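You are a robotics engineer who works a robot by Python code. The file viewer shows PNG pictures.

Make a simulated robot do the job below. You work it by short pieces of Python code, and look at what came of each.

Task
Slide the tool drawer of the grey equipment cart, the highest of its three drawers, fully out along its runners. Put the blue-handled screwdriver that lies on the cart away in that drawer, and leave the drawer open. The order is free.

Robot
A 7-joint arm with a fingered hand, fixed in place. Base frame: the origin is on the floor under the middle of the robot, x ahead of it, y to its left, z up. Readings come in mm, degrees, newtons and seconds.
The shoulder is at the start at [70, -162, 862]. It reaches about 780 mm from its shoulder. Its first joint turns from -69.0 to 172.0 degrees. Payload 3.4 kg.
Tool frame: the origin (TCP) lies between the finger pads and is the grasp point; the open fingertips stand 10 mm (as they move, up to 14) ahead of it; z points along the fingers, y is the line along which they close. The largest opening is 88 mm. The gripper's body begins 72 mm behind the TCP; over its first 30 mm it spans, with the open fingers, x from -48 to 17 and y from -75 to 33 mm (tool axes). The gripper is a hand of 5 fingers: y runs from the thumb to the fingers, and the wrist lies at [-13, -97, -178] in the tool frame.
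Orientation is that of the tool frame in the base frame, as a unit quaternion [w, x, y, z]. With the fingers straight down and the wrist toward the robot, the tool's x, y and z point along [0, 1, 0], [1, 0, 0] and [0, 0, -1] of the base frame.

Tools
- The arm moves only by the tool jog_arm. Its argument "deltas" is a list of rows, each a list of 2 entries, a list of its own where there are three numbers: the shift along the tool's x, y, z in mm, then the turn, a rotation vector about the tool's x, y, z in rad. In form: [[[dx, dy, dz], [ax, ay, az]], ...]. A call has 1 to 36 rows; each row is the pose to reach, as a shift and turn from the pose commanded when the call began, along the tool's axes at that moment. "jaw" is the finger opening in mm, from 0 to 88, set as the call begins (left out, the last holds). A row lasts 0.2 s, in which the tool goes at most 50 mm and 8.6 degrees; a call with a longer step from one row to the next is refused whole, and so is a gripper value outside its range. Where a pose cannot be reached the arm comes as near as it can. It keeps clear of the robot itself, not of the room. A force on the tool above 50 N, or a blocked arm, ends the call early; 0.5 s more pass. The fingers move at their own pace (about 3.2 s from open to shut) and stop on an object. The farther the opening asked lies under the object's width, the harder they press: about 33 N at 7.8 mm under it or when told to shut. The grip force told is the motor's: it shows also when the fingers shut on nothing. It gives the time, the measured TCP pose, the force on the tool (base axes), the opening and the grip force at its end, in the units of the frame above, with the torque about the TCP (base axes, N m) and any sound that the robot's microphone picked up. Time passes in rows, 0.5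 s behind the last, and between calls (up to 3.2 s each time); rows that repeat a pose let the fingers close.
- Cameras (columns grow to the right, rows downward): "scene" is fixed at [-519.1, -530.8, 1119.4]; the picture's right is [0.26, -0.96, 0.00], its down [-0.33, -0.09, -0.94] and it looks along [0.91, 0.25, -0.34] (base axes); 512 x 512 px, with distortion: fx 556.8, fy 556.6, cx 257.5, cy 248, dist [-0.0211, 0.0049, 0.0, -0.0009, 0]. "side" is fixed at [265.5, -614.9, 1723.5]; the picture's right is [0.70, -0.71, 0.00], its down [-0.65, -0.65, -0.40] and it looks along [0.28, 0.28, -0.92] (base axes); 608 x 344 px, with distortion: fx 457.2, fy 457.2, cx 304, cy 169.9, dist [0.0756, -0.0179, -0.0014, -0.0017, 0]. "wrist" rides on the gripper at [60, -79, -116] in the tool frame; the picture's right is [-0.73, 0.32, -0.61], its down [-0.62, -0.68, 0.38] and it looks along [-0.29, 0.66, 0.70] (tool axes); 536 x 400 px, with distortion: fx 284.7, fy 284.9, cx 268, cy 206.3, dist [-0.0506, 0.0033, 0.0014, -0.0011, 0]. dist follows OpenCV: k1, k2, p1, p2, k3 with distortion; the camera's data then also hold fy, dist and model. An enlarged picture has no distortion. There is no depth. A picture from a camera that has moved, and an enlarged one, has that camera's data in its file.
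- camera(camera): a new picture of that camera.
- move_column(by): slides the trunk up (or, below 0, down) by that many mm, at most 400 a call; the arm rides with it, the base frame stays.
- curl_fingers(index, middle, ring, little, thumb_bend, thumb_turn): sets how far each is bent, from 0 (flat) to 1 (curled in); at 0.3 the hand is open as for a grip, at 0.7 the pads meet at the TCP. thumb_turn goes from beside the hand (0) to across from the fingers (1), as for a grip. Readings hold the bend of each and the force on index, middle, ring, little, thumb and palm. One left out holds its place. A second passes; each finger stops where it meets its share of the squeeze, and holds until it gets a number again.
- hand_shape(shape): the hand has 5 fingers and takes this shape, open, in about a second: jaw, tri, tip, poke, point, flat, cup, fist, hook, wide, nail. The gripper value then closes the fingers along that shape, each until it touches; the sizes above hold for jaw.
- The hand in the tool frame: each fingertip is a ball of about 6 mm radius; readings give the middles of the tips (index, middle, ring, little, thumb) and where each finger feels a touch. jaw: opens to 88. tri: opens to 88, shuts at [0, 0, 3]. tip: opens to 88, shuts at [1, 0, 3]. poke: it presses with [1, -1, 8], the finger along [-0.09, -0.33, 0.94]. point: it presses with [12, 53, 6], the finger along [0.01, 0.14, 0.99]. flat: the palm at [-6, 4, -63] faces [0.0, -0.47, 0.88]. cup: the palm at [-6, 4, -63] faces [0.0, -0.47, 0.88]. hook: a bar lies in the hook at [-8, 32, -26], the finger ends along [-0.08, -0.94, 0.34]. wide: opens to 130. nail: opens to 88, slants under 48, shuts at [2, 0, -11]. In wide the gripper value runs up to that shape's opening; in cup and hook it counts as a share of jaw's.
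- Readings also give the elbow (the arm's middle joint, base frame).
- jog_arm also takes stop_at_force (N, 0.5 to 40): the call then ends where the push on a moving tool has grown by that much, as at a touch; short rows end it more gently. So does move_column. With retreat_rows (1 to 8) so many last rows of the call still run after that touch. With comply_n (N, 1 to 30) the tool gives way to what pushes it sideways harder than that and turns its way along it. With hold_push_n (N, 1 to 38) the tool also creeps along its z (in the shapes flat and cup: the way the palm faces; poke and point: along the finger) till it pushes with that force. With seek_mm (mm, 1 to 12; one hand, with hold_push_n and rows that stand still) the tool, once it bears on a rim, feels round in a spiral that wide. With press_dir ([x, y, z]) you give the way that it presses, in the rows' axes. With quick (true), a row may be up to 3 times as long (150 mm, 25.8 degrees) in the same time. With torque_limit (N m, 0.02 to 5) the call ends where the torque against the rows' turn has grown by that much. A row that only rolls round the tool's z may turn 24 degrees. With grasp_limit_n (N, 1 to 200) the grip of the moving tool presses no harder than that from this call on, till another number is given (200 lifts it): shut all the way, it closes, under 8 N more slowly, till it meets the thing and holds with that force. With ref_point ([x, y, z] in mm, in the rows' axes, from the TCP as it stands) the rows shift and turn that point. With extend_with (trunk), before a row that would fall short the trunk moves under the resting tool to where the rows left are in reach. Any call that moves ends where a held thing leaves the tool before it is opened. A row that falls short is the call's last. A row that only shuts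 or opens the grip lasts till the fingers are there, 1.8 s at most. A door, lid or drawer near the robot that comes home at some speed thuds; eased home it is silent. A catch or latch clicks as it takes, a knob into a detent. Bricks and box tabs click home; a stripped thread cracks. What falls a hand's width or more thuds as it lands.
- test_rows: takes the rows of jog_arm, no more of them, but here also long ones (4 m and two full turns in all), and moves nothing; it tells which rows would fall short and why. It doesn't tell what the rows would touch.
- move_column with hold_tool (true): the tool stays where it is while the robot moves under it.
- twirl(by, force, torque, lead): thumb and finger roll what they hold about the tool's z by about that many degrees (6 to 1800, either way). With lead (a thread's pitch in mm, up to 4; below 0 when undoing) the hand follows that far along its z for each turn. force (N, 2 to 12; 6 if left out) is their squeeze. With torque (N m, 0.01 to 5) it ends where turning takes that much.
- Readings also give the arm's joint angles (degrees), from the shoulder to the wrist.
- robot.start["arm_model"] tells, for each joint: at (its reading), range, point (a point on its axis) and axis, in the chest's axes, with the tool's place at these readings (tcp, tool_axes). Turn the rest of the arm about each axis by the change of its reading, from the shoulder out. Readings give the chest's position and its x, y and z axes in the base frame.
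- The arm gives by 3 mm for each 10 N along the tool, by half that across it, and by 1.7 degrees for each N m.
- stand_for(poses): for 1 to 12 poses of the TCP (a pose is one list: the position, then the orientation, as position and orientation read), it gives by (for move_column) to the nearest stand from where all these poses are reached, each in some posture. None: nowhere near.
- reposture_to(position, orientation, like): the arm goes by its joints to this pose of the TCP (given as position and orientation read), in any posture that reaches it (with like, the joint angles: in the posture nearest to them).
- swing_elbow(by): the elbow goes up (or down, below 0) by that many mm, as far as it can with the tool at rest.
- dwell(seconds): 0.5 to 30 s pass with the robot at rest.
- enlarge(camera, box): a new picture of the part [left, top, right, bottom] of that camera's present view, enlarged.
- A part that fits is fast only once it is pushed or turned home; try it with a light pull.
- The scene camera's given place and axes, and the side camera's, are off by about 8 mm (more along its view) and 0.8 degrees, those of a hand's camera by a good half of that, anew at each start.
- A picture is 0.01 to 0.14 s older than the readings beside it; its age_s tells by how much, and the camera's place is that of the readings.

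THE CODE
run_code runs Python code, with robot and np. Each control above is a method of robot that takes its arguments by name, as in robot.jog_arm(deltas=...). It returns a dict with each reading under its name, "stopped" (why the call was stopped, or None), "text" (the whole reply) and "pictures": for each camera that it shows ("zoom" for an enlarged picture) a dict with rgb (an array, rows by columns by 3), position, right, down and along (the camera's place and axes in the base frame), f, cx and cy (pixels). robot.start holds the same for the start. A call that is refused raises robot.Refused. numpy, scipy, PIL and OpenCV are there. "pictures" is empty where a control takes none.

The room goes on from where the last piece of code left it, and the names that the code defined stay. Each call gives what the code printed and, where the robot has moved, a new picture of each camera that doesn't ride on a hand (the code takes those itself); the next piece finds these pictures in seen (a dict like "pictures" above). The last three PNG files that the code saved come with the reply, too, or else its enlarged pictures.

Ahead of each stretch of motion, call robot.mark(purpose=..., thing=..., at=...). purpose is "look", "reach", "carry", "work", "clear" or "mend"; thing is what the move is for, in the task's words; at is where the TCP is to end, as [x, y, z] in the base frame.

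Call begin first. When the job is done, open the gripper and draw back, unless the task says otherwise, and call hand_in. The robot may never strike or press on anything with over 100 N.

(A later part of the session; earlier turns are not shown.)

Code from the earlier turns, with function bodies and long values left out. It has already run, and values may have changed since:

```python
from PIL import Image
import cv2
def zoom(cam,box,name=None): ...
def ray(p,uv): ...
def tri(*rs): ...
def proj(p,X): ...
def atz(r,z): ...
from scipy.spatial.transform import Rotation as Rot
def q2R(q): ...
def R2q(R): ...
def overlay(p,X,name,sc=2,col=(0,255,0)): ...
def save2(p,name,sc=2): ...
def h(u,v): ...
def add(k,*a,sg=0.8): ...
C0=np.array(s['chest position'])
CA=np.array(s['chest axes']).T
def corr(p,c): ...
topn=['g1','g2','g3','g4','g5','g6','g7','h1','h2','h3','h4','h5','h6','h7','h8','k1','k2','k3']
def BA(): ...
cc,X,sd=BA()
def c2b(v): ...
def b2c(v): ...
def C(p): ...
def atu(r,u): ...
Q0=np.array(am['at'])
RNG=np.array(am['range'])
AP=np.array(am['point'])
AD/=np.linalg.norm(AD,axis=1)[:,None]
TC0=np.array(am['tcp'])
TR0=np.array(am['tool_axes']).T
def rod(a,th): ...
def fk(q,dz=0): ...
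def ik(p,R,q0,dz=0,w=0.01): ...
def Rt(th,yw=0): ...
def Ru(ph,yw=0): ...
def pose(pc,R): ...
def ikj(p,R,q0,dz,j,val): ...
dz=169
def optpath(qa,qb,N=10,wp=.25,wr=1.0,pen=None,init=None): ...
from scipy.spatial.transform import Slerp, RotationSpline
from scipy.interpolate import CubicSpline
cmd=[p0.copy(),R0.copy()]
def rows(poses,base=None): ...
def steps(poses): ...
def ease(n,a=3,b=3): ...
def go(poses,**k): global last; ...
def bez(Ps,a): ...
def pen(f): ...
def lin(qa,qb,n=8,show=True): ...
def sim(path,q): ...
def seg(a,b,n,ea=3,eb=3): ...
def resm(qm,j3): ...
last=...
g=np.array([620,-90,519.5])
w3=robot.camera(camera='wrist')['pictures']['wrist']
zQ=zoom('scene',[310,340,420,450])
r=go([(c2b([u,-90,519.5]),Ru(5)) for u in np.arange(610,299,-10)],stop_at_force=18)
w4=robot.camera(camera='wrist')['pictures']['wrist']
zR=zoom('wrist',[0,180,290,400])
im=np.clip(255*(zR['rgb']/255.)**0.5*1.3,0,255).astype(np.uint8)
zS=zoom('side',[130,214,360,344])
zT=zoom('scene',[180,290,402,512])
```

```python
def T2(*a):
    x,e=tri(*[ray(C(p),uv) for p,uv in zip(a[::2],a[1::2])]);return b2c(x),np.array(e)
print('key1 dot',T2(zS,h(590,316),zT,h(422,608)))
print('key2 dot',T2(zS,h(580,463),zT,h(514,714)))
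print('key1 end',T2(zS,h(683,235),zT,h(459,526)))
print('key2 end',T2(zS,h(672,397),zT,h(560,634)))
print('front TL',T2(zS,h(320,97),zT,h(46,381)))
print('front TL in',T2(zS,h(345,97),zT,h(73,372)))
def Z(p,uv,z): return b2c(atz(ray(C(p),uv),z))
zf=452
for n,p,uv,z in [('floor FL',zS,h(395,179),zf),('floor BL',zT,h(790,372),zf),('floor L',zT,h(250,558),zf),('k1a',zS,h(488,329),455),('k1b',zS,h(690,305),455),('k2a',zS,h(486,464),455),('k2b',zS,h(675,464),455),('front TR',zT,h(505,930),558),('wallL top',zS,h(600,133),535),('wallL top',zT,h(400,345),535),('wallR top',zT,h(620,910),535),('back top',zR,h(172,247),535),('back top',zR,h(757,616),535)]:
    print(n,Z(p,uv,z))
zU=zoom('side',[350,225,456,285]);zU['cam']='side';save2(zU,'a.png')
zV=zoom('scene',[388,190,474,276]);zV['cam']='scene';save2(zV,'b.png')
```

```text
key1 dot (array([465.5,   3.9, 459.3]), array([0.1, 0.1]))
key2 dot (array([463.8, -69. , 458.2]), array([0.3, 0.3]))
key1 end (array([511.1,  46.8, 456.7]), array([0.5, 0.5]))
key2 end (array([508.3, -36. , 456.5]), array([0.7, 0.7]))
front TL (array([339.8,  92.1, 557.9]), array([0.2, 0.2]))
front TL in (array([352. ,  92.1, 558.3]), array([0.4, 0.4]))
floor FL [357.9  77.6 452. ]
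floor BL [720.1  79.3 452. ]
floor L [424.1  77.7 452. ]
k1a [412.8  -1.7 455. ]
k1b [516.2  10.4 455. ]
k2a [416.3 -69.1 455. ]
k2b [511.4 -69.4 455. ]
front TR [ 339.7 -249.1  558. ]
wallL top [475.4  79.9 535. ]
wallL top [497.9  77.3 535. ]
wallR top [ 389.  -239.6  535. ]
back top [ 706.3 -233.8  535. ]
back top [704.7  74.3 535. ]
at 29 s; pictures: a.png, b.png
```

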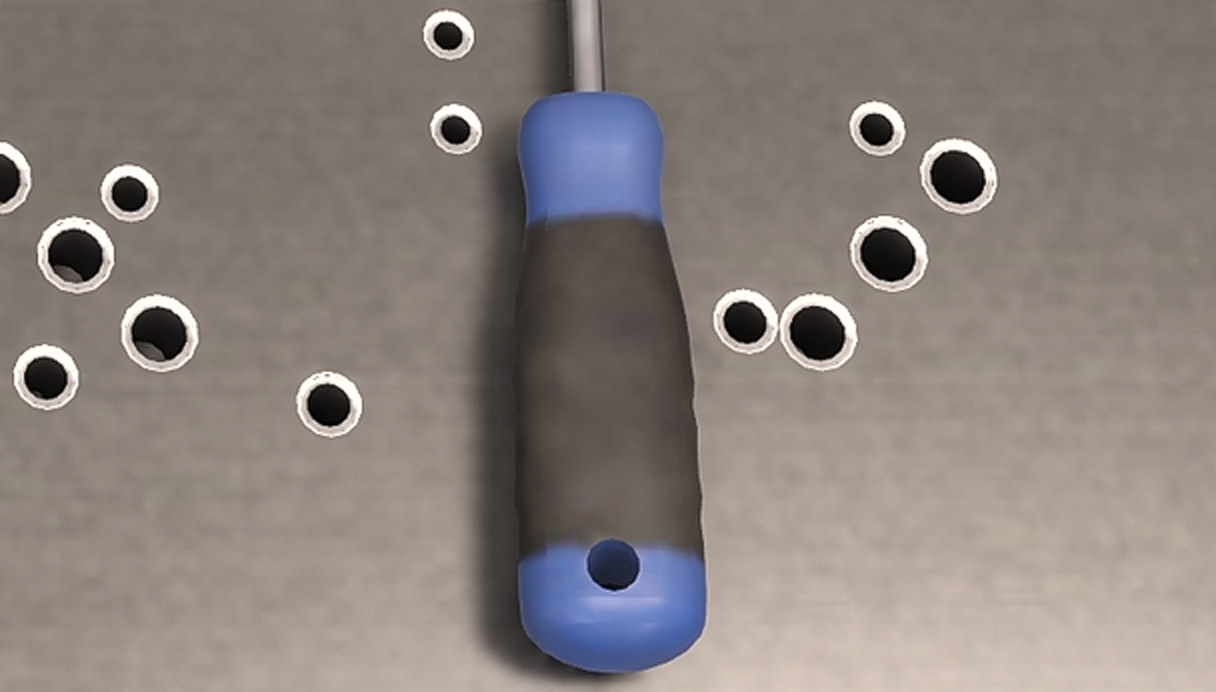

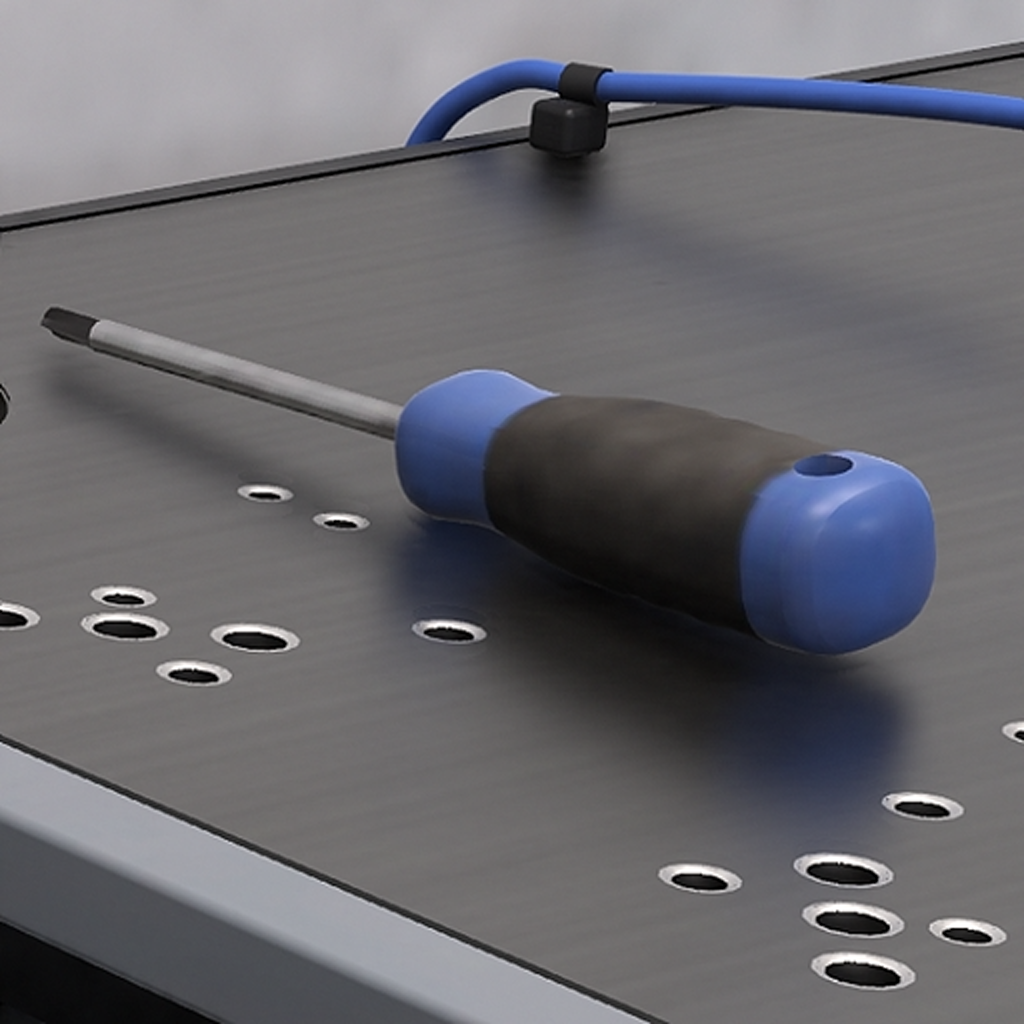

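```python
print('hole',T2(zU,h(614,565),zV,h(824,465)))
print('shaft',T2(zU,h(589,105),zV,h(410,424)))
for n,uv in [('L1',(513,380)),('R1',(693,380)),('L2',(519,590)),('R2',(706,590)),('Ln',(520,140)),('Rn',(663,140)),('L3',(516,300)),('R3',(684,300)),('butt',(615,672))]:
    print(n,Z(zU,h(*uv),791))
for n,uv,k in [('h3',(76,255),'h3'),('h6',(330,404),'h6'),('k3',(888,253),'k3')]: print(n,Z(zU,h(*uv),775.4),b2c(X[k]))
print('top silh',atu(ray(C(zV),h(680,406)),836),'bottom',atu(ray(C(zV),h(620,592)),820))
```

```text
hole (array([828.1, -66.7, 806.9]), array([0.1, 0.1]))
shaft (array([833.6,  22. , 788.5]), array([2.5, 2.5]))
L1 [816.6 -31.  791. ]
R1 [848.7 -31.  791. ]
L2 [814.6 -68.  791. ]
R2 [847.4 -68.1 791. ]
Ln [821.5  12.9 791. ]
Rn [847.5  12.9 791. ]
L3 [818.3 -16.5 791. ]
R3 [848.5 -16.6 791. ]
butt [830.2 -82.2 791. ]
h3 [741.7  -4.3 775.4] [741.5  -4.1 775.4]
h6 [786.3 -31.7 775.4] [786.1 -31.7 775.3]
k3 [890.5  -4.1 775.4] [890.4  -4.2 775.4]
top silh [836.  -29.8 805.7] bottom [820.  -36.  777.8]
at 29 s; pictures: none, as the robot has not moved
```

```python
qn=np.array(last['joint angles'])
gs=np.array([832.3,-36,791.8]);Rg=Rt(7,-2.9)
hov=c2b(gs)-55*Rg[:,2]
hp2=np.array([[5,35,9],[-40,38,-5],[-48,50,-25],[20,50,-25],[0,-35,9],[60,-79,-116],[-13,-97,-178],[-48,33,-72],[17,33,-72],[-13,-64,-134]])
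hr=np.array([5,5,5,5,5,25,55,10,10,50])
boxes=[([298,-158,512],[345,-2,527]),([339,-252,444],[660,93,559]),([573,-290,735],[700,130,778]),([608,-60,595],[660,90,660]),([648,-330,0],[1400,200,776])]
def bd(H,bs=None):
    out=[]
    for lo,hi in (bs or boxes):
        d=np.maximum(np.array(lo)-H,H-np.array(hi));out.append(np.linalg.norm(np.maximum(d,0),axis=1)+np.minimum(d.max(1),0))
    return np.min(out,axis=0)
def clr(p,R): return bd(b2c(hp2@R.T+p))-hr
pb=c2b([277,-90,524]);qb,e=ik(pb,Ru(2),qn,dz);print(qb,e,clr(pb,Ru(2)).min())
plans={}
for nm,qg,j3 in (('neg',[50,50,-20,45,25,-55,25],-20),('pos',[76,62,-93,44,-117,35,-132],-90)):
    qh,e=ikj(hov,Rg,np.array(qg,float),dz,2,j3);print(nm,qh,e)
    Qp=optpath(qb,qh,wp=.8,wr=2.0,pen=lambda f:2*np.maximum(0,35-clr(f[0],f[1])));plans[nm]=Qp
    for q in Qp:
        p,R,pp=fk(q,dz);print(q,b2c(p),'wr',pp[5],'el',pp[3],b2c(R[:,2]),round(clr(p,R).min()))
```

```text
[-43.1  21.3 -33.7  97.  -72.8 -69.5 -56.2] 0.00015085465095651974 20.099362617919333
neg [ 58.1  54.6 -20.   48.7  28.5 -66.4  25.2] 4.47498801860993e-06
[-43.1  21.3 -33.7  97.  -72.8 -69.5 -56.2] [277. -90. 524.] wr [  12.8 -122.6  614.7] el [-112.5 -259.6  800.4] [ 1. -0.  0.] 20
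[-36.   19.2 -41.8  96.4 -69.7 -70.1 -44.3] [257.  -29.3 510.2] wr [ 37.9 -80.4 615.8] el [ -86.9 -245.9  777.2] [ 1.  -0.1 -0.1] 30
[-27.7  17.6 -46.7  93.2 -67.2 -66.6 -30.9] [259.5  33.1 494.2] wr [ 74.3 -57.8 608.8] el [ -51.7 -235.5  755.5] [ 1.  -0.1 -0.1] 26
[-20.6  20.7 -49.5 101.3 -59.4 -72.2 -25. ] [295.6  70.6 526.9] wr [126.2 -56.8 641.3] el [ -15.8 -251.   746.6] [ 1.  -0.2 -0.2] 30
[-12.1  26.8 -45.1 110.  -49.6 -72.1 -21.1] [378.4 105.6 577.7] wr [201.5 -93.8 685. ] el [  30.9 -283.2  748.1] [ 0.9 -0.3 -0.3] 30
[ -3.1  32.2 -41.2 110.9 -39.7 -72.4 -11.6] [455.2 120.5 611.1] wr [ 266.9 -133.5  715.2] el [  77.8 -310.6  758.6] [ 0.9 -0.3 -0.3] 47
[  5.2  38.5 -36.7 112.1 -27.6 -71.9  -2.5] [524.1 128.5 656.3] wr [ 321.5 -178.   762.2] el [ 116.5 -341.1  781.6] [ 0.8 -0.4 -0.4] 59
[ 12.7  45.9 -32.2 111.9 -14.4 -69.1   7. ] [586.2 130.3 707.7] wr [ 363.5 -228.5  816.7] el [ 144.3 -373.2  815.8] [ 0.8 -0.3 -0.6] 22
[ 26.6  56.9 -22.5 105.6   9.6 -73.   14.1] [685.4  80.1 816.7] wr [ 414.9 -325.   937.5] el [ 174.  -414.9  883.7] [ 0.6 -0.3 -0.7] 21
[ 39.   56.8 -19.6  82.1  21.2 -72.2  22.2] [761.2  24.5 831.3] wr [ 456.9 -422.2  978.5] el [ 203.4 -415.2  910.2] [ 0.3 -0.3 -0.9] 35
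[ 58.1  54.6 -20.   48.7  28.5 -66.4  25.2] [825.6 -35.7 846.4] wr [ 469.3 -530.8 1011.1] el [ 244.  -408.   954.9] [ 0.1 -0.  -1. ] 52
pos [  87.2   65.   -90.    48.7 -117.    51.3 -137.9] 6.496149638854465e-06
[-43.1  21.3 -33.7  97.  -72.8 -69.5 -56.2] [277. -90. 524.] wr [  12.8 -122.6  614.7] el [-112.5 -259.6  800.4] [ 1. -0.  0.] 20
[-46.1  26.6 -38.2 111.5 -82.  -68.  -70.9] [276.3 -26.3 599.5] wr [  13.9 -113.8  668.1] el [-118.  -284.8  817.5] [0.9 0.3 0.2] 32
[-40.   35.5 -41.6 116.2 -84.6 -64.  -82. ] [307.3  27.  641. ] wr [  45.6 -140.5  680.5] el [ -81.4 -326.1  816.1] [0.8 0.6 0.3] 34
[-28.8  47.1 -43.8 116.7 -84.3 -56.1 -89.1] [357.3  79.8 672.5] wr [ 106.1 -191.5  683.6] el [ -19.3 -374.7  823.8] [0.5 0.8 0.4] 39
[-14.8  58.3 -46.5 115.1 -82.5 -43.9 -94.5] [407.1 129.  702.3] wr [ 182.  -247.1  703.1] el [  44.2 -414.   851.9] [0.2 0.9 0.3] 56
[  3.3  66.  -50.4 111.2 -81.6 -26.6 -98.7] [455.6 176.3 734.9] wr [ 267.7 -293.9  745. ] el [  97.6 -435.3  886.5] [-0.1  1.   0.2] 64
[  24.8   67.9  -55.5  104.5  -82.8   -4.9 -103.3] [501.9 221.2 770.5] wr [ 354.5 -323.4  806.8] el [ 143.7 -439.2  912.2] [-0.4  0.9 -0. ] 29
[  45.9   68.5  -61.    95.6  -85.8   17.7 -108.3] [566.  231.3 808.1] wr [ 421.2 -358.7  887.7] el [ 178.5 -440.3  945.9] [-0.4  0.8 -0.3] 20
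[  64.3   75.6  -68.3   87.8  -93.1   38.6 -115.7] [658.  143.8 842.8] wr [ 429.1 -431.4  976.6] el [ 168.2 -454.5  995.7] [-0.2  0.7 -0.7] 29
[  78.    73.4  -78.4   71.9 -103.9   50.2 -126.9] [744.6  54.7 842.6] wr [ 444.7 -486.6 1006.6] el [ 184.7 -450.  1012.5] [-0.1  0.4 -0.9] 49
[  87.2   65.   -90.    48.7 -117.    51.3 -137.9] [825.6 -35.7 846.4] wr [ 469.3 -530.8 1011.1] el [ 227.1 -429.9 1023.1] [ 0.1 -0.  -1. ] 52
at 29 s; pictures: none, as the robot has not moved
```

```python
FA=np.array([0,.6026,.798]);FA/=np.linalg.norm(FA)
def spline(W):
    W=np.array(W,float);d=np.r_[0,np.cumsum(np.linalg.norm(np.diff(W,axis=0),axis=1))]
    cs=CubicSpline(d/d[-1],W,bc_type='natural');return cs,d[-1]
def rollpath(Ra,Rb,sgn):
    Rb2=Rb@rod(FA,-sgn*np.pi);S=Slerp([0,1],Rot.from_matrix([Ra,Rb2]))
    return lambda a:S(float(np.clip(a,0,1))).as_matrix()@rod(FA,sgn*np.pi*np.clip(a,0,1))
def ramp(a,a0,a1,k=.15):
    x=np.clip((a-a0)/(a1-a0),0,1)
    return (x*x/(2*k) if x<k else (1-k)-(1-x)**2/(2*k) if x>1-k else x-k/2)/(1-k)
def timed(f,vp=36,vr=8.0,ea=2,eb=3):
    A=np.linspace(0,1,401);F=[f(a) for a in A]
    c=np.r_[0,np.cumsum([max(np.linalg.norm(b[0]-a[0])/vp,np.degrees(Rot.from_matrix(b[1]@a[1].T).magnitude())/vr) for a,b in zip(F,F[1:])])]
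    n=int(np.ceil(c[-1]+ea/2+eb/2));return [f(np.interp(t*c[-1],c,A)) for t in ease(n,ea,eb)]
start=np.array([315,-90,519.5])
cs,L=spline([start,[285,-90,522],[275,-89,545],[290,-86,595],[350,-78,665],[520,-58,835],[680,-44,885],b2c(hov)]);print(L)
PP={}
for sgn in (1,-1):
    of=rollpath(Ru(5),Rg,sgn)
    path=timed(lambda a:(c2b(cs(a)),of(ramp(a,.1,.97))));PP[sgn]=path
    print(sgn,len(path),robot.test_rows(deltas=rows(path[:36]))['text'][:300])
    for (p,R),(q,e) in list(zip(path,sim(path,qn)))[::2]:
        pp=fk(q,dz)[2];print(b2c(p),q,round(e),'el',pp[3],round(clr(p,R).min()))
```

```text
760.3627660885006
1 31 would fall short: row 10, 11, 12, 13, 14, 15, 16, 17, 18, 19, 20, 21, 22, 23, 24, 25, 26, 27, 28 (row 10: joint 4 at its end (1 is at the shoulder); short by 17.0 mm and 5.0 degrees; another posture of the arm reaches the last pose; with extend_with the robot looks for a place from which the rows ar
[303.5 -90.1 518.2] [-40.1  22.  -32.5  93.3 -73.5 -68.6 -54.1] 0 el [ -98.9 -263.7  791.9] 19
[275.1 -88.4 557.9] [-46.2  22.1 -33.7 103.6 -75.4 -73.1 -58.9] 0 el [-123.6 -263.6  811.5] 6
[307.1 -83.7 618.5] [-50.3  26.9 -29.3 121.5 -68.4 -75.2 -65.6] 0 el [-129.8 -289.6  831.5] 27
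[344.2 -78.8 658.9] [-50.3  29.  -22.3 133.6 -58.3 -76.1 -63.1] 0 el [-124.2 -302.2  834.5] 44
[376.3 -74.5 694.1] [-48.1  29.5 -14.2 142.9 -46.8 -78.8 -60.2] 0 el [-113.2 -307.8  828.1] 78
[407.7 -70.5 730. ] [-41.3  10.9   3.5 144.  -34.9 -69.2 -71.5] 26 el [-107.7 -222.3  784.4] 120
[439.7 -66.7 765.4] [-23.8   0.8  17.6 144.  -21.9 -75.5 -82.2] 45 el [ -28.9 -174.9  737.3] 98
[473.5 -62.9 798.7] [  13.9  -23.    48.3  144.   -17.4  -81.  -116.4] 43 el [159.7 -60.8 751.3] 67
[510.5 -59.  828.5] [  25.7  -23.    53.3  143.7  -20.4  -81.  -110.1] 44 el [213.6 -62.3 774. ] 47
[551.9 -54.9 853.5] [ 100.5  -20.2  107.3  139.4  -34.   -65.3 -158. ] 0 el [ 366.7  -80.6 1077.1] 55
[596.8 -50.7 872.1] [ 108.9  -13.9  108.6  128.   -43.4  -55.4 -141.4] 0 el [ 363.7 -113.7 1121.4] 78
[643.7 -46.7 882.9] [ 114.8   -6.5  111.9  115.2  -52.1  -45.5 -122.8] 0 el [ 356.6 -153.2 1151.3] 90
[690.9 -43.2 884.5] [ 118.2    1.9  116.4  101.5  -61.9  -36.3 -101.8] 0 el [ 348.3 -197.8 1165. ] 89
[743.6 -40.  875. ] [116.2  10.8 119.8  84.8 -75.9 -30.4 -73.3] 0 el [ 345.2 -244.2 1150.2] 79
[801.3 -36.9 855.8] [105.5  18.5 117.1  62.  -88.7 -32.8 -44.2] 0 el [ 348.8 -284.2 1094.6] 62
[825.6 -35.7 846.4] [ 99.5  23.  114.4  48.7 -93.4 -35.1 -32.1] 0 el [ 343.3 -306.6 1064.4] 52
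-1 30 would fall short: row 10, 11, 12, 13, 14, 15, 16, 17, 18, 19, 20, 21, 22, 23, 24, 25, 26, 27, 28, 29, 30 (row 10: joint 4 at its end (1 is at the shoulder); short by 7.0 mm and 2.0 degrees; another posture of the arm reaches the last pose; with extend_with the robot looks for a place from which the 
[303.2 -90.1 518.2] [-40.1  22.  -32.5  93.3 -73.5 -68.6 -54.1] 0 el [ -99.  -263.5  791.9] 19
[275.3 -88.3 559.4] [-46.4  22.2 -33.7 104.  -75.4 -73.1 -59.1] 0 el [-124.  -264.1  812.1] 6
[309.  -83.5 620.7] [-50.3  29.1 -30.5 121.5 -67.8 -76.5 -76.3] 0 el [-126.4 -299.5  834.8] 28
[346.8 -78.4 661.7] [-50.9  37.7 -27.  132.6 -57.9 -81.  -97.2] 0 el [-108.8 -340.6  851.8] 40
[380.2 -74.  698.5] [ -54.4   41.5  -16.6  141.5  -47.9  -81.  -119.5] 0 el [-105.6 -360.6  870.7] 69
[412.9 -69.9 735.9] [ -56.8   36.     0.3  144.   -37.   -72.4 -146.4] 21 el [-122.7 -343.6  870.2] 109
[446.4 -65.9 772.5] [ -57.4   45.2   12.5  144.   -21.5  -72.5 -162.1] 43 el [ -93.7 -385.6  892.4] 101
[482.3 -61.9 806.4] [ -66.    62.1   32.2  144.     0.5  -75.6 -172. ] 46 el [ -39.1 -442.1  955.3] 63
[522.  -57.8 836.3] [ -66.    75.8   32.1  142.7    3.4  -81.  -172. ] 67 el [  24.8 -465.2  983.8] 48
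[566.4 -53.5 860.4] [  -7.1  132.8  -39.8  139.5   17.9  -51.1 -155.2] 0 el [ 117.  -401.2 1222.9] 50
[614.1 -49.2 877.1] [ -15.7  142.5  -36.3  127.    21.3  -34.4 -165.3] 0 el [ 156.6 -363.5 1250.6] 77
[663.3 -45.2 884.8] [ -24.9  147.   -35.4  112.8   18.2  -20.5 -172. ] 7 el [ 197.4 -344.1 1247.8] 91
[712.2 -41.9 881.9] [ -34.5  147.   -34.4   96.     6.1   -7.6 -172. ] 16 el [ 232.2 -343.7 1223.7] 86
[775.8 -38.2 865. ] [ -49.5  147.   -29.4   73.2   -7.8    6.1 -164.7] 0 el [ 278.2 -341.9 1175.3] 71
[817.3 -36.1 849.6] [ -60.7  142.1  -21.5   53.6   -7.7   15.4 -167.3] 0 el [ 290.7 -360.1 1123.8] 55
at 29 s; pictures: scene, side
```

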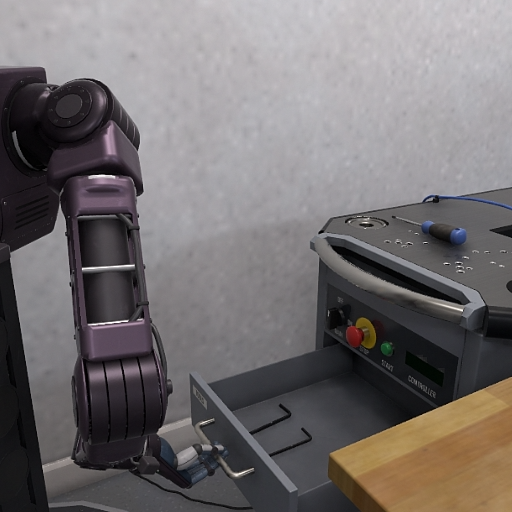

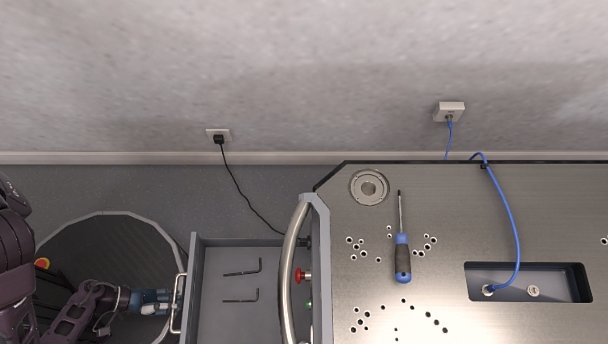

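```python
import time
KS=np.array([[[0,-a[2],a[1]],[a[2],0,-a[0]],[-a[1],a[0],0]] for a in AD]);KK=KS@KS
def fkv(Q,dz):
    n=len(Q);R=np.tile(CA,(n,1,1));t=np.tile(C0+[-2,-1,dz],(n,1));pts=[];axs=[]
    th=np.radians(Q-Q0)
    for i in range(7):
        pts.append(R@AP[i]+t);axs.append(R@AD[i])
        Ri=np.eye(3)+np.sin(th[:,i])[:,None,None]*KS[i]+(1-np.cos(th[:,i]))[:,None,None]*KK[i]
        t=t+np.einsum('nij,nj->ni',R,AP[i]-Ri@AP[i]);R=R@Ri
    return R@TC0+t,R@TR0,np.stack(pts,1),np.stack(axs,1)
def simv(Pp,Rr,q0,dz):
    n,m=Pp.shape[:2];Q=np.tile(q0,(n,1)) if q0.ndim==1 else q0.copy();out=[];errs=[];els=[]
    for k in range(m):
        for it in range(3):
            p,R,pts,axs=fkv(Q,dz);E=Rr[:,k]@R.transpose(0,2,1)
            e=np.c_[(Pp[:,k]-p)/300,.5*np.stack([E[:,2,1]-E[:,1,2],E[:,0,2]-E[:,2,0],E[:,1,0]-E[:,0,1]],1)]
            if it==2: break
            J=np.concatenate([np.cross(axs,p[:,None]-pts)/300,axs],2).transpose(0,2,1)
            dq=np.einsum('nji,nj->ni',J,np.linalg.solve(J@J.transpose(0,2,1)+1e-3*np.eye(6),e[...,None])[...,0])
            Q=Q+np.degrees(np.clip(dq,-.4,.4))
        out.append(Q);errs.append(np.linalg.norm(e,axis=1)*300);els.append(pts[:,3])
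    return np.stack(out,1),np.stack(errs,1),np.stack(els,1)
from scipy.special import comb
def bern(n,A): return np.stack([comb(n,k)*A**k*(1-A)**(n-k) for k in range(n+1)],1)
def mkpaths(Xs,CP,of,A):
    n=len(Xs);k=len(CP)-2;B=bern(k+1,A)
    D=Xs.reshape(n,k,6)
    Pp=(B@CP)[None]+np.einsum('mk,nkj->nmj',B[:,1:-1],D[:,:,:3]*60)
    W=np.einsum('mk,nkj->nmj',B[:,1:-1],D[:,:,3:]*.4)
    Rr=Rot.from_rotvec(c2b(W.reshape(-1,3))).as_matrix().reshape(n,len(A),3,3)@np.array([of(a) for a in A])[None]
    return c2b(Pp),Rr
def cost(Xs,CP,of,q0,HP,HR,need,m=36,info=False):
    A=np.linspace(0,1,m+1);Pp,Rr=mkpaths(Xs,CP,of,A);n=len(Xs)
    Q,E,EL=simv(Pp,Rr,q0,dz)
    L=np.linalg.norm(np.diff(Pp,axis=1),axis=2).sum(1)
    tr=np.einsum('nmij,nmij->nm',Rr[:,1:],Rr[:,:-1]);An=np.degrees(np.arccos(np.clip((tr-1)/2,-1,1))).sum(1)
    dQ=np.diff(Q,axis=1);JL=np.sqrt((dQ**2).sum((1,2))*m)
    lim=(np.maximum(0,np.maximum(RNG[:,0]+7-Q,Q-RNG[:,1]+7))**2).sum((1,2))
    H=b2c(np.einsum('nmij,hj->nmhi',Rr,HP)+Pp[:,:,None]);cl=(bd(H.reshape(-1,3)).reshape(n,m+1,-1)-HR).min(2)
    cp=(np.maximum(0,need(A)-cl)**2).sum(1)
    c=L+1.5*An+.7*JL+3*lim+1.0*cp+(E**2).sum(1)
    if info: return L,An,JL,lim,cp,Q,cl,Pp,EL
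    return c
def cem(CP,of,q0,HP,HR,need,it=45,n=160,seed=0,x0=None):
    rg=np.random.default_rng(seed);d=6*(len(CP)-2);mu=np.zeros(d) if x0 is None else x0.copy();Cv=np.eye(d)*(1 if x0 is None else .1);best=(1e18,None)
    for i in range(it):
        Xs=rg.multivariate_normal(mu,Cv,n);Xs[0]=mu;c=cost(Xs,CP,of,q0,HP,HR,need);o=np.argsort(c)[:n//5]
        if c[o[0]]<best[0]: best=(c[o[0]],Xs[o[0]].copy())
        wv=np.log(len(o)+.5)-np.log(np.arange(1,len(o)+1));wv/=wv.sum();Y=Xs[o]-mu
        Cv=.7*Cv+.3*(Y.T*wv)@Y;mu=mu+wv@Y
    return best
def report(x,*a):
    L,An,JL,lim,cp,Q,cl,Pp,EL=cost(x[None],*a,info=True);print('L',L,'ang',An,'JL',JL,'lim',lim,'cp',cp)
    for k in range(0,37,4): print(b2c(Pp[0,k]),Q[0,k],round(cl[0,k]),EL[0,k])
    return Q[0,-1]
pb=np.array([278,-90,521.]);qb,e=ik(c2b(pb),Ru(5),qn,dz)
CP1=np.array([pb,[255,-88,640],[480,-70,680],[520,-50,960],b2c(hov)])
need1=lambda A:np.minimum(35,15+100*A)
res1={}
t0=time.time()
for sgn in (1,-1):
    of=rollpath(Ru(5),Rg,sgn);b=cem(CP1,of,qb,hp2,hr,need1);print(sgn,b[0],time.time()-t0)
    res1[sgn]=(b[1],report(b[1],CP1,of,qb,hp2,hr,need1))
```

```text
1 1207.0219036148828 4.11947774887085
L [740.3] ang [200.1] JL [236.5] lim [0.1] cp [0.6]
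[278. -90. 521.] [-41.5  20.1 -34.3  93.1 -76.2 -70.7 -53.3] 21 [-109.4 -253.9  793.7]
[262.5 -70.  579.9] [-48.4  20.6 -34.  111.4 -77.6 -71.2 -39.6] 26 [-135.8 -256.6  817.3]
[307.9 -47.8 655.5] [-47.9  20.5 -30.  125.7 -81.4 -73.4 -26.2] 59 [-132.8 -257.9  815. ]
[389.5 -28.9 730.3] [-38.8  20.6 -20.8 135.5 -77.8 -74.  -17.6] 134 [ -93.6 -262.3  785.9]
[487.3 -16.6 792. ] [-22.8  22.1  -7.8 136.4 -64.9 -73.4 -11.8] 52 [ -16.3 -275.9  754.7]
[585.4 -12.5 833.8] [ -5.4  24.8   3.4 128.  -49.4 -72.   -6.4] 37 [  70.9 -294.3  749.7]
[672.7 -15.9 853.9] [ 11.1  27.3  10.7 113.9 -34.9 -71.4  -3.4] 35 [ 148.7 -309.4  769.2]
[742.6 -24.3 855.9] [ 27.4  29.3  15.5  95.5 -23.2 -73.   -2.5] 55 [ 215.7 -320.9  807.8]
[792.8 -33.  848.7] [ 44.1  31.7  19.6  72.7 -15.7 -73.8  -0.8] 51 [ 267.7 -333.3  864.4]
[825.6 -35.7 846.4] [ 59.8  36.   25.7  48.2  -8.6 -69.9   2.4] 52 [ 291.7 -354.5  931.2]
-1 1319.1974990630656 8.251113414764404
L [744.8] ang [205.] JL [339.7] lim [9.3] cp [0.5]
[278. -90. 521.] [-41.5  20.1 -34.3  93.1 -76.2 -70.7 -53.3] 21 [-109.4 -253.9  793.7]
[260.6 -76.8 568.9] [-52.9  47.4 -39.7 117.6 -64.6 -54.2 -76.8] 27 [ -95.4 -378.1  879.2]
[276.6 -66.6 604.6] [-52.5  73.7 -41.8 128.8 -51.8 -43.6 -95. ] 39 [  -1.5 -454.1  949.8]
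[310.9 -58.1 641. ] [ -49.    96.9  -40.7  134.8  -40.4  -34.3 -108.4] 46 [  97.3 -471.9 1026.7]
[354.6 -50.5 685.2] [ -44.1  119.2  -40.   137.1  -37.9  -24.6 -109.4] 88 [ 178.5 -441.6 1112.2]
[404.7 -43.6 738.1] [ -32.3  134.   -41.1  134.7  -40.6   -8.1 -106.9] 98 [ 194.6 -398.3 1189.2]
[464.5 -37.5 794.7] [ -20.4  139.5  -37.9  126.4  -42.    12.5 -108.1] 48 [ 168.1 -377.  1232.3]
[543.3 -33.2 844. ] [ -17.4  139.8  -31.1  111.8  -42.2   27.4 -114. ] 36 [ 159.9 -373.7 1239.5]
[656.5 -31.9 868.9] [ -27.   137.1  -21.5   90.1  -46.7   31.3 -122.9] 68 [ 192.  -380.9 1214.1]
[825.6 -35.7 846.4] [ -62.1  132.6    1.1   48.4  -52.3   23.3 -142. ] 52 [ 267.4 -389.9 1103.8]
at 29 s; pictures: none, as the robot has not moved
```

```python
def fpath(x,CP,of):
    def f(a):
        Pp,Rr=mkpaths(x[None],CP,of,np.array([float(np.clip(a,0,1))]));return Pp[0,0],Rr[0,0]
    return f
f1=fpath(res1[1][0],CP1,rollpath(Ru(5),Rg,1))
def F1(a):
    if a<.1: return c2b(start+(pb-start)*a/.1),Ru(5)
    return f1((a-.1)/.9)
def timed(f,vp=36,vr=8.0,ea=2,eb=3):
    A=np.linspace(0,1,401);F=[f(a) for a in A];v=vp if callable(vp) else (lambda a:vp)
    c=np.r_[0,np.cumsum([max(np.linalg.norm(b[0]-a[0])/v(t),np.degrees(Rot.from_matrix(b[1]@a[1].T).magnitude())/vr) for t,a,b in zip(A,F,F[1:])])]
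    n=int(np.ceil(c[-1]+ea/2+eb/2));return [f(np.interp(t*c[-1],c,A)) for t in ease(n,ea,eb)]
path1=timed(F1,vp=lambda a:min(38,14+60*max(0,a-.12)),vr=8.2,ea=0,eb=2);print(len(path1),steps(path1))
def armclr(q):
    pp=fk(q,dz)[2];H=b2c(np.linspace(pp[3],pp[5],8));return (bd(H)-65).min()
o1=sim(path1,qn)
for (p,R),(q,e) in zip(path1,o1): print(b2c(p),q,round(e),round(clr(p,R).min()),round(armclr(q)))
print(robot.test_rows(deltas=rows(path1[:35]+[(c2b(gs),Rg)]))['text'])
# carry
hp3=np.vstack([hp2,[[160,0,8],[110,0,5],[58,0,2],[-40,0,0],[0,0,0]]]);hr3=np.r_[hr,4,4,14,17,17]
put=np.array([530,-135,469.]);Rp=Rt(7,-12)
a2=b2c(c2b(gs)+[0,0,30]);b2=put+[0,0,35]
qg,e=ik(c2b(a2),Rg,o1[-1][0],dz)
CP2=np.array([a2,[780,-45,900],[440,-80,900],[490,-130,640],b2])
S2=Slerp([0,1],Rot.from_matrix([Rg,Rp]));of2=lambda a:S2(float(np.clip(a,0,1))).as_matrix()
boxes1=list(boxes)
boxes=[boxes1[0],([339,-252,444],[358,93,559]),([339,-242,444],[720,-235,537]),([339,76,444],[720,82,537]),([339,-242,444],[720,82,458])]+boxes1[2:]
need2=lambda A:np.minimum(35,np.minimum(22+150*A,22+150*(1-A)))
b=cem(CP2,of2,qg,hp3,hr3,need2,it=60);x2=b[1];print(b[0]);report(x2,CP2,of2,qg,hp3,hr3,need2)
```

```text
33 (np.float64(37.14718480162258), np.float64(8.017274117811514))
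[301.3 -90.  520.1] [-40.4  22.  -32.6  93.8 -73.6 -68.9 -54.3] 0 21 132
[287.6 -90.  520.6] [-41.2  20.9 -33.5  93.4 -75.2 -69.9 -53.6] 0 20 145
[275.  -89.  523.5] [-42.4  20.2 -34.3  94.3 -76.2 -70.5 -52.4] 0 20 157
[266.5 -85.3 533.6] [-44.3  20.4 -34.5  98.5 -75.9 -70.3 -49.9] 0 20 169
[261.1 -80.9 546.4] [-46.1  20.6 -34.5 102.7 -76.  -70.4 -46.8] 0 22 179
[259.5 -75.9 561.4] [-47.5  20.7 -34.4 106.9 -76.7 -70.7 -43.3] 0 23 188
[261.9 -70.6 577.8] [-48.6  20.7 -34.1 110.9 -77.7 -71.2 -39.7] 0 25 194
[267.8 -65.3 594.9] [-49.2  20.8 -33.5 114.6 -78.8 -71.7 -36.1] 0 34 199
[276.6 -60.1 612.3] [-49.4  20.8 -32.8 118.  -79.8 -72.3 -32.8] 0 47 201
[287.9 -54.9 630. ] [-49.3  20.7 -31.8 121.3 -80.8 -72.8 -29.7] 0 49 202
[301.4 -49.9 647.8] [-48.7  20.7 -30.6 124.4 -81.4 -73.3 -26.9] 0 59 202
[317.  -45.  665.7] [-47.6  20.7 -29.1 127.4 -81.7 -73.6 -24.4] 0 62 201
[334.7 -40.3 683.7] [-46.   20.7 -27.2 130.1 -81.4 -73.9 -22.1] 0 76 200
[354.3 -35.7 701.7] [-43.9  20.7 -25.  132.5 -80.6 -74.  -20. ] 0 98 198
[375.8 -31.3 719.7] [-41.2  20.8 -22.5 134.6 -79.1 -74.1 -18.2] 0 120 193
[399.4 -27.2 737.6] [-37.8  21.  -19.5 136.2 -76.8 -74.1 -16.5] 0 139 189
[425.1 -23.4 755.3] [-33.8  21.3 -16.1 137.2 -73.8 -74.  -14.9] 0 115 187
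[452.9 -19.9 772.8] [-29.2  21.8 -12.3 137.5 -70.  -73.9 -13.3] 0 86 188
[483.1 -17.  789.8] [-24.   22.5  -8.3 136.8 -65.5 -73.7 -11.6] 0 56 183
[515.7 -14.6 806.1] [-18.2  23.4  -4.2 135.1 -60.4 -73.4  -9.7] 0 34 169
[549.8 -13.1 820.9] [-12.2  24.4  -0.3 132.3 -55.  -73.   -7.8] 0 38 153
[584.7 -12.5 833.6] [ -6.   25.5   3.3 128.4 -49.3 -72.4  -5.9] 0 37 135
[620.3 -13.  843.9] [  0.4  26.5   6.6 123.5 -43.5 -71.9  -4.3] 0 44 111
[656.7 -14.7 851.6] [  7.3  27.5   9.5 117.3 -37.3 -71.7  -3.2] 0 39 94
[693.  -17.8 855.9] [ 14.9  28.5  12.1 109.8 -31.  -72.   -2.6] 0 39 85
[724.7 -21.6 856.8] [ 22.2  29.3  14.2 101.5 -25.6 -72.6  -2.4] 0 54 78
[750.8 -25.6 855.2] [ 29.3  30.1  16.   92.9 -21.4 -73.4  -2.1] 0 54 74
[772.4 -29.4 852.3] [ 36.1  30.9  17.6  83.9 -18.2 -74.   -1.7] 0 53 75
[790.2 -32.6 849.2] [ 42.6  31.9  19.2  74.6 -15.6 -74.1  -0.8] 0 51 81
[804.8 -34.9 846.6] [ 48.9  33.1  21.   65.3 -13.3 -73.5   0.3] 0 50 90
[816.5 -36.  845.5] [ 54.6  34.6  23.1  56.5 -10.8 -72.1   1.5] 0 50 102
[822.8 -35.9 845.9] [ 57.9  35.7  24.6  51.1  -9.  -70.9   2.1] 0 51 111
[825.6 -35.7 846.4] [ 59.4  36.3  25.5  48.7  -8.  -70.2   2.4] 0 52 116
would fall short: row 32, 33, 34 (row 32: joint 3, 7 at its end (1 is at the shoulder); short by 3.0 mm and 108.0 degrees; another posture of the arm reaches the last pose; with extend_with the robot looks for a place from which the rows are in reach)
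fingertips at the last pose, as now bent (base frame): [[562.0, -622.0, 782.0], [549.0, -629.0, 783.0], [541.0, -641.0, 784.0], [533.0, -653.0, 794.0], [554.0, -620.0, 784.0]]
944.2915811675545
L [670.8] ang [64.9] JL [248.6] lim [0.3] cp [1.]
[832.3 -36.  821.8] [ 59.6  36.5  25.4  42.6  -8.3 -64.4   3.2] 28 [ 290.  -356.4  931.2]
[801.7 -50.7 837.7] [ 40.1  31.8  34.7  74.1   0.4 -67.    0.4] 37 [ 250.7 -339.4  851.7]
[731.2 -82.6 850.2] [ 22.9  26.5  45.9 101.3  10.7 -70.9  -3.2] 43 [ 191.2 -319.   792.1]
[ 648.6 -118.2  852.7] [  8.6  20.   58.4 121.4  23.  -73.8  -6.6] 43 [ 126.1 -291.6  754.4]
[ 574.6 -148.1  840.4] [ -2.7  12.1  70.2 133.2  35.9 -73.5 -10. ] 36 [  64.7 -254.   734.3]
[ 522.1 -166.3  810.1] [-10.4   3.   77.1 137.3  44.6 -69.8 -14.7] 37 [  19.9 -207.   727.6]
[ 496.9 -170.8  760.4] [-12.8  -5.2  77.2 135.6  44.7 -65.  -20.1] 37 [   6.1 -162.9  727. ]
[ 497.2 -162.9  691.3] [ -9.7 -10.6  73.4 128.2  36.  -59.8 -24. ] 36 [  24.8 -133.3  725.2]
[ 513.7 -148.   604.7] [ -2.1 -12.4  70.8 113.8  21.8 -52.6 -25.2] 59 [  67.  -122.7  723.2]
[ 530. -135.  504.] [  8.  -10.   73.2  90.7   5.1 -41.6 -22.6] 28 [ 119.8 -136.4  725.9]
at 29 s; pictures: scene, side
```

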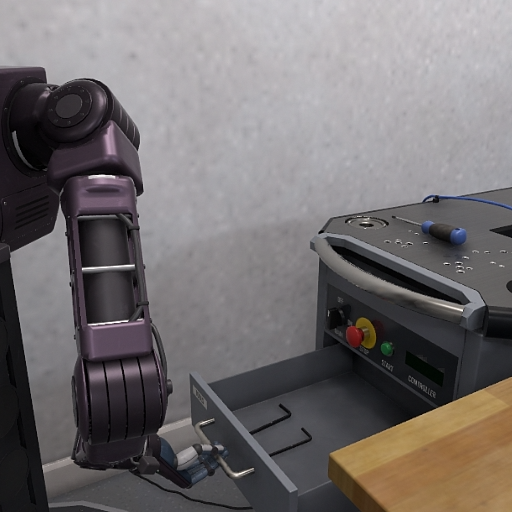

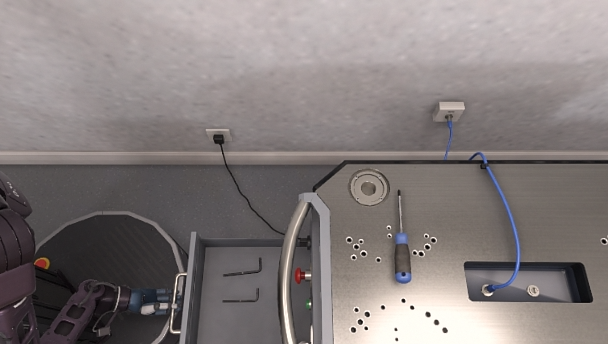

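```python
def rows(poses,base=None):
    p,R=base or cmd;out=[];pv=np.zeros(3)
    for a,b in poses:
        v=Rot.from_matrix(R.T@b).as_rotvec();n=np.linalg.norm(v)
        if n>1e-6:
            v2=v*(1-2*np.pi/n)
            if np.linalg.norm(v2-pv)<np.linalg.norm(v-pv): v=v2
        pv=v;out.append([[float(x) for x in R.T@(a-p)],[float(x) for x in v]])
    return out
print(robot.test_rows(deltas=[[[0,0,0],[0,0,0]]])['text'])
ft=np.array(last['fingertips'])
for u in (315,316,317,318): print(u,(ft@Ru(5).T+c2b([u,-90,519.5]))[[0,3,4]].ravel())
print(robot.test_rows(deltas=rows(path1+[(c2b(gs),Rg)]))['text'])
f2=fpath(x2,CP2,of2)
print(robot.test_rows(deltas=rows(path1[::2]+[(c2b(gs),Rg)]+[f2(a) for a in np.linspace(0,1,14)]+[(c2b(put),Rp)]))['text'])
```

```text
every row is in reach
fingertips at the last pose, as now bent (base frame): [[157.0, -292.0, 516.0], [165.0, -280.0, 519.0], [175.0, -270.0, 515.0], [179.0, -254.0, 509.0], [158.0, -286.0, 521.0]]
315 [ 157.5 -293.1  516.   179.1 -254.8  508.2  158.4 -286.2  521.2]
316 [ 158.2 -293.8  516.   179.8 -255.5  508.2  159.1 -286.9  521.2]
317 [ 159.  -294.5  516.   180.5 -256.2  508.2  159.8 -287.6  521.2]
318 [ 159.7 -295.2  516.   181.2 -256.9  508.2  160.5 -288.3  521.2]
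every row is in reach
fingertips at the last pose, as now bent (base frame): [[562.0, -622.0, 782.0], [549.0, -629.0, 783.0], [541.0, -641.0, 784.0], [533.0, -653.0, 794.0], [554.0, -620.0, 784.0]]
every row is in reach
fingertips at the last pose, as now bent (base frame): [[281.0, -469.0, 461.0], [267.0, -474.0, 462.0], [257.0, -485.0, 464.0], [248.0, -496.0, 473.0], [273.0, -467.0, 463.0]]
at 29 s; pictures: scene, side
```

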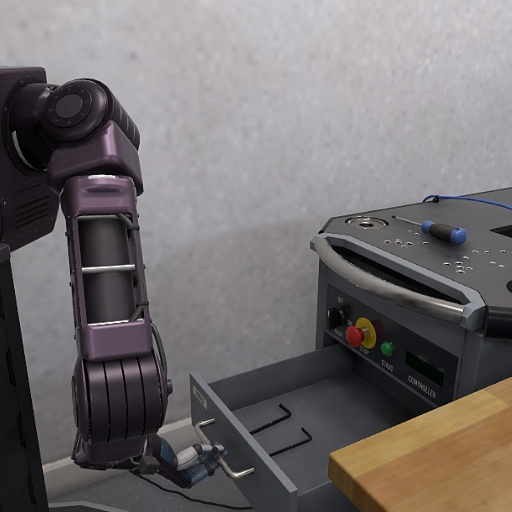

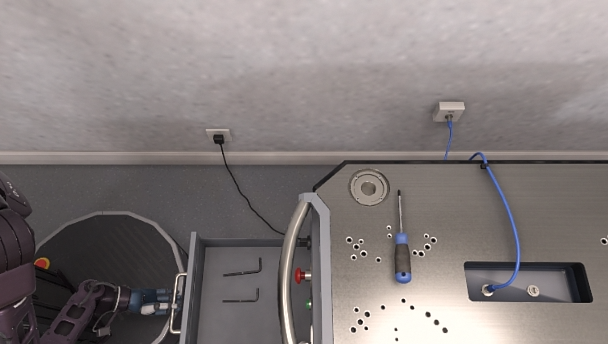

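```python
cmd[:]=[c2b([314.2,-90,519.5]),Ru(5)]
robot.mark(purpose='clear',thing='tool drawer handle',at=[float(v) for v in cmd[0]])
r=go([tuple(cmd)],jaw=52)
if r['stopped'] is None and r['opening']>35 and max(r['finger forces'])<1:
    robot.mark(purpose='reach',thing='blue-handled screwdriver',at=[float(v) for v in c2b(gs)])
    r=go(path1)
w5=robot.camera(camera='wrist')['pictures']['wrist'];w5['cam']='wrist'
chk=np.array([X[k] for k in topn+['sdtip']]+[c2b([828.1,-66.7,806.9]),c2b(gs)])
overlay(C(w5),chk,'a.png')
```

```text
time: 32.1
position: [162.8, -292.1, 520.8]
orientation: [-0.281, 0.258, -0.622, 0.683]
contact_force: [-0.2, -0.1, -0.6]
mean force: [0.79, -0.57, -0.02]
torque: [0.01, 0.02, 0.0]
opening: 51.6
gripper_force: 0.1
shape: jaw
bend: [0.46, 0.47, 0.46, 0.46, 0.47, 1.0]
finger forces: [0.1, 0.0, 0.0, 0.0, 0.1, 0.0]
fingertips: [[4.2, 32.4, 3.3], [-8.6, 32.1, 3.2], [-22.1, 32.0, 0.7], [-36.1, 33.6, -9.7], [0.0, -33.8, 2.0]]
joint angles: [-39.1, 23.4, -31.2, 94.3, -71.4, -67.6, -56.0]
elbow: [-94.5, -270.9, 794.1]
joints allow a turn about the tool's z of: [90.0, -40.0]
trunk travel left (down, up): [-518.0, 422.0]
chest position: [-0.9, -0.5, 1032.0]
chest axes: [[1.0, 0.0, 0.001], [0.0, 1.0, 0.0015], [-0.001, -0.0015, 1.0]]
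cart frame [321.8 -90.9 520.8] force [-0.1 -0.2 -0.6]
time: 39.5
position: [558.3, -610.7, 845.8]
orientation: [0.056, 0.932, 0.357, 0.02]
contact_force: [0.4, 0.3, -0.5]
torque: [0.0, -0.01, 0.01]
opening: 51.6
gripper_force: 0.0
shape: jaw
bend: [0.46, 0.47, 0.46, 0.46, 0.47, 1.0]
finger forces: [0.1, 0.0, 0.0, 0.0, 0.1, 0.0]
fingertips: [[4.2, 32.4, 3.3], [-8.6, 32.1, 3.2], [-22.1, 32.0, 0.7], [-36.1, 33.6, -9.7], [0.0, -33.8, 2.0]]
joint angles: [61.4, 33.5, 31.4, 48.4, -14.2, -69.6, -0.9]
elbow: [301.5, -345.0, 932.8]
joints allow a turn about the tool's z of: [40.0, -40.0]
trunk travel left (down, up): [-518.0, 422.0]
chest position: [2.5, -3.0, 1030.9]
chest axes: [[1.0, 0.0, -0.0009], [0.0, 1.0, 0.0024], [0.0009, -0.0024, 1.0]]
cart frame [826.7 -35.6 845.8] force [ 0.1  0.5 -0.5]
at 40 s; pictures: scene, side, a.png
```

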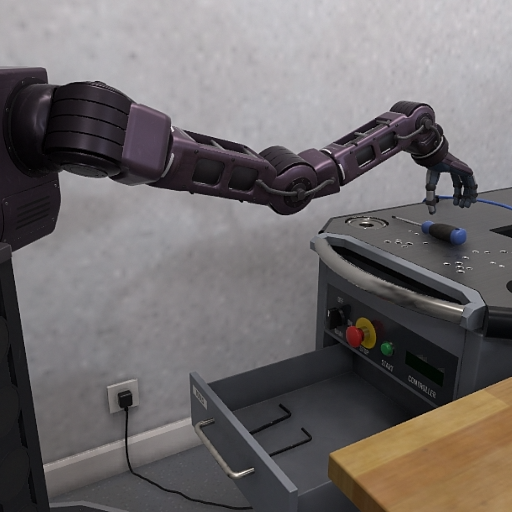

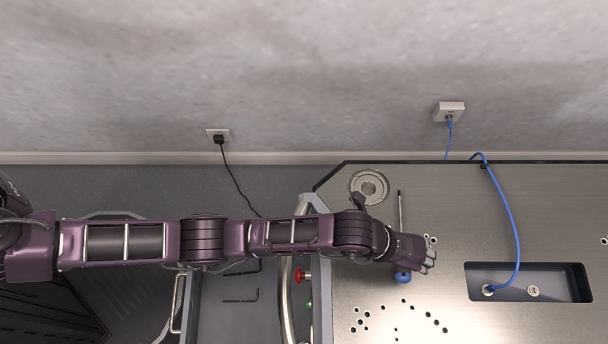

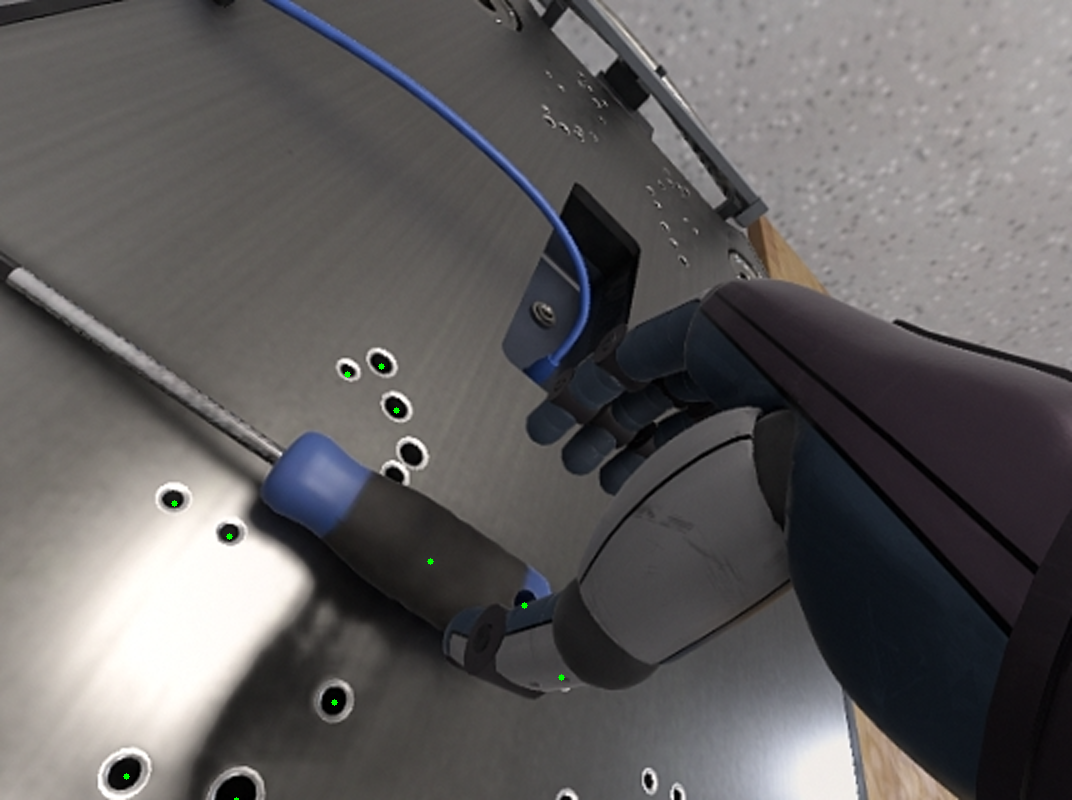

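```python
def drawer_shift():
    z=zoom('scene',[180,290,402,512]);z['cam']='scene'
    a=cv2.cvtColor(zT['rgb'],cv2.COLOR_RGB2GRAY)[205:285,22:72];b=cv2.cvtColor(z['rgb'],cv2.COLOR_RGB2GRAY)
    up=lambda m:cv2.resize(m,None,fx=4,fy=4,interpolation=cv2.INTER_CUBIC)
    m=cv2.matchTemplate(up(b),up(a),cv2.TM_CCOEFF_NORMED);_,v,_,l=cv2.minMaxLoc(m);return l[0]/4-22,l[1]/4-205,v
print('drawer shift px',drawer_shift())
gs=np.array([832.5,-36,792.3])
r=go(seg(cmd,(c2b(gs),Rg),6,1,3))
if r['stopped'] is None and np.linalg.norm(r['contact_force'])<3:
    r=go([tuple(cmd)],jaw=0,grasp_limit_n=16)
w6=robot.camera(camera='wrist')['pictures']['wrist'];w6['cam']='wrist';save2(w6,'a.png')
zW=zoom('scene',[388,170,488,270]);zW['cam']='scene';save2(zW,'b.png')
```

```text
drawer shift px (0.0, 0.0, 0.8863403797149658)
time: 41.8
position: [562.2, -614.1, 792.7]
orientation: [0.057, 0.932, 0.357, 0.019]
contact_force: [-0.7, -0.1, -0.1]
torque: [0.0, 0.04, 0.0]
opening: 51.6
gripper_force: 0.0
shape: jaw
bend: [0.46, 0.47, 0.46, 0.46, 0.47, 1.0]
finger forces: [0.0, 0.0, 0.1, 0.0, 0.0, 0.0]
fingertips: [[4.2, 32.4, 3.3], [-8.6, 32.1, 3.2], [-22.1, 32.0, 0.7], [-36.1, 33.6, -9.7], [0.0, -33.8, 2.0]]
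joint angles: [58.4, 33.8, 32.3, 41.1, -13.4, -60.3, 0.9]
elbow: [294.2, -344.9, 920.7]
joints allow a turn about the tool's z of: [30.0, -30.0]
trunk travel left (down, up): [-518.0, 422.0]
chest position: [2.4, -3.0, 1030.9]
chest axes: [[1.0, 0.0, -0.0008], [0.0, 1.0, 0.0024], [0.0008, -0.0024, 1.0]]
cart frame [831.8 -35.2 792.7] force [-0.4 -0.6 -0.1]
time: 43.7
position: [562.0, -614.3, 792.5]
orientation: [0.056, 0.932, 0.357, 0.019]
contact_force: [-0.3, -0.7, 0.9]
mean force: [-0.07, 0.0, 0.3]
torque: [0.0, 0.0, -0.05]
opening: 23.5
gripper_force: 16.5
shape: jaw
bend: [0.59, 0.59, 0.61, 0.65, 0.56, 1.0]
finger forces: [8.3, 4.3, 2.8, 0.1, 15.1, 0.0]
fingertips: [[4.2, 17.5, 2.8], [-8.8, 18.2, 3.0], [-23.1, 16.4, 0.8], [-35.9, 14.4, -10.2], [1.2, -20.8, 1.7]]
touch: [[4.8, 14.5, 3.9], [-8.6, 14.0, 4.5], [-21.4, 13.2, 1.0], -, [0.9, -16.8, 1.5]]
joint angles: [58.4, 33.8, 32.3, 41.0, -13.4, -60.4, 0.9]
elbow: [294.2, -344.9, 920.7]
joints allow a turn about the tool's z of: [30.0, -30.0]
trunk travel left (down, up): [-518.0, 422.0]
chest position: [2.4, -3.1, 1030.9]
chest axes: [[1.0, 0.0, -0.0009], [0.0, 1.0, 0.0025], [0.0009, -0.0025, 1.0]]
cart frame [831.8 -35.5 792.5] force [ 0.3 -0.7  0.9]
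at 44 s; pictures: scene, side, a.png, b.png
```

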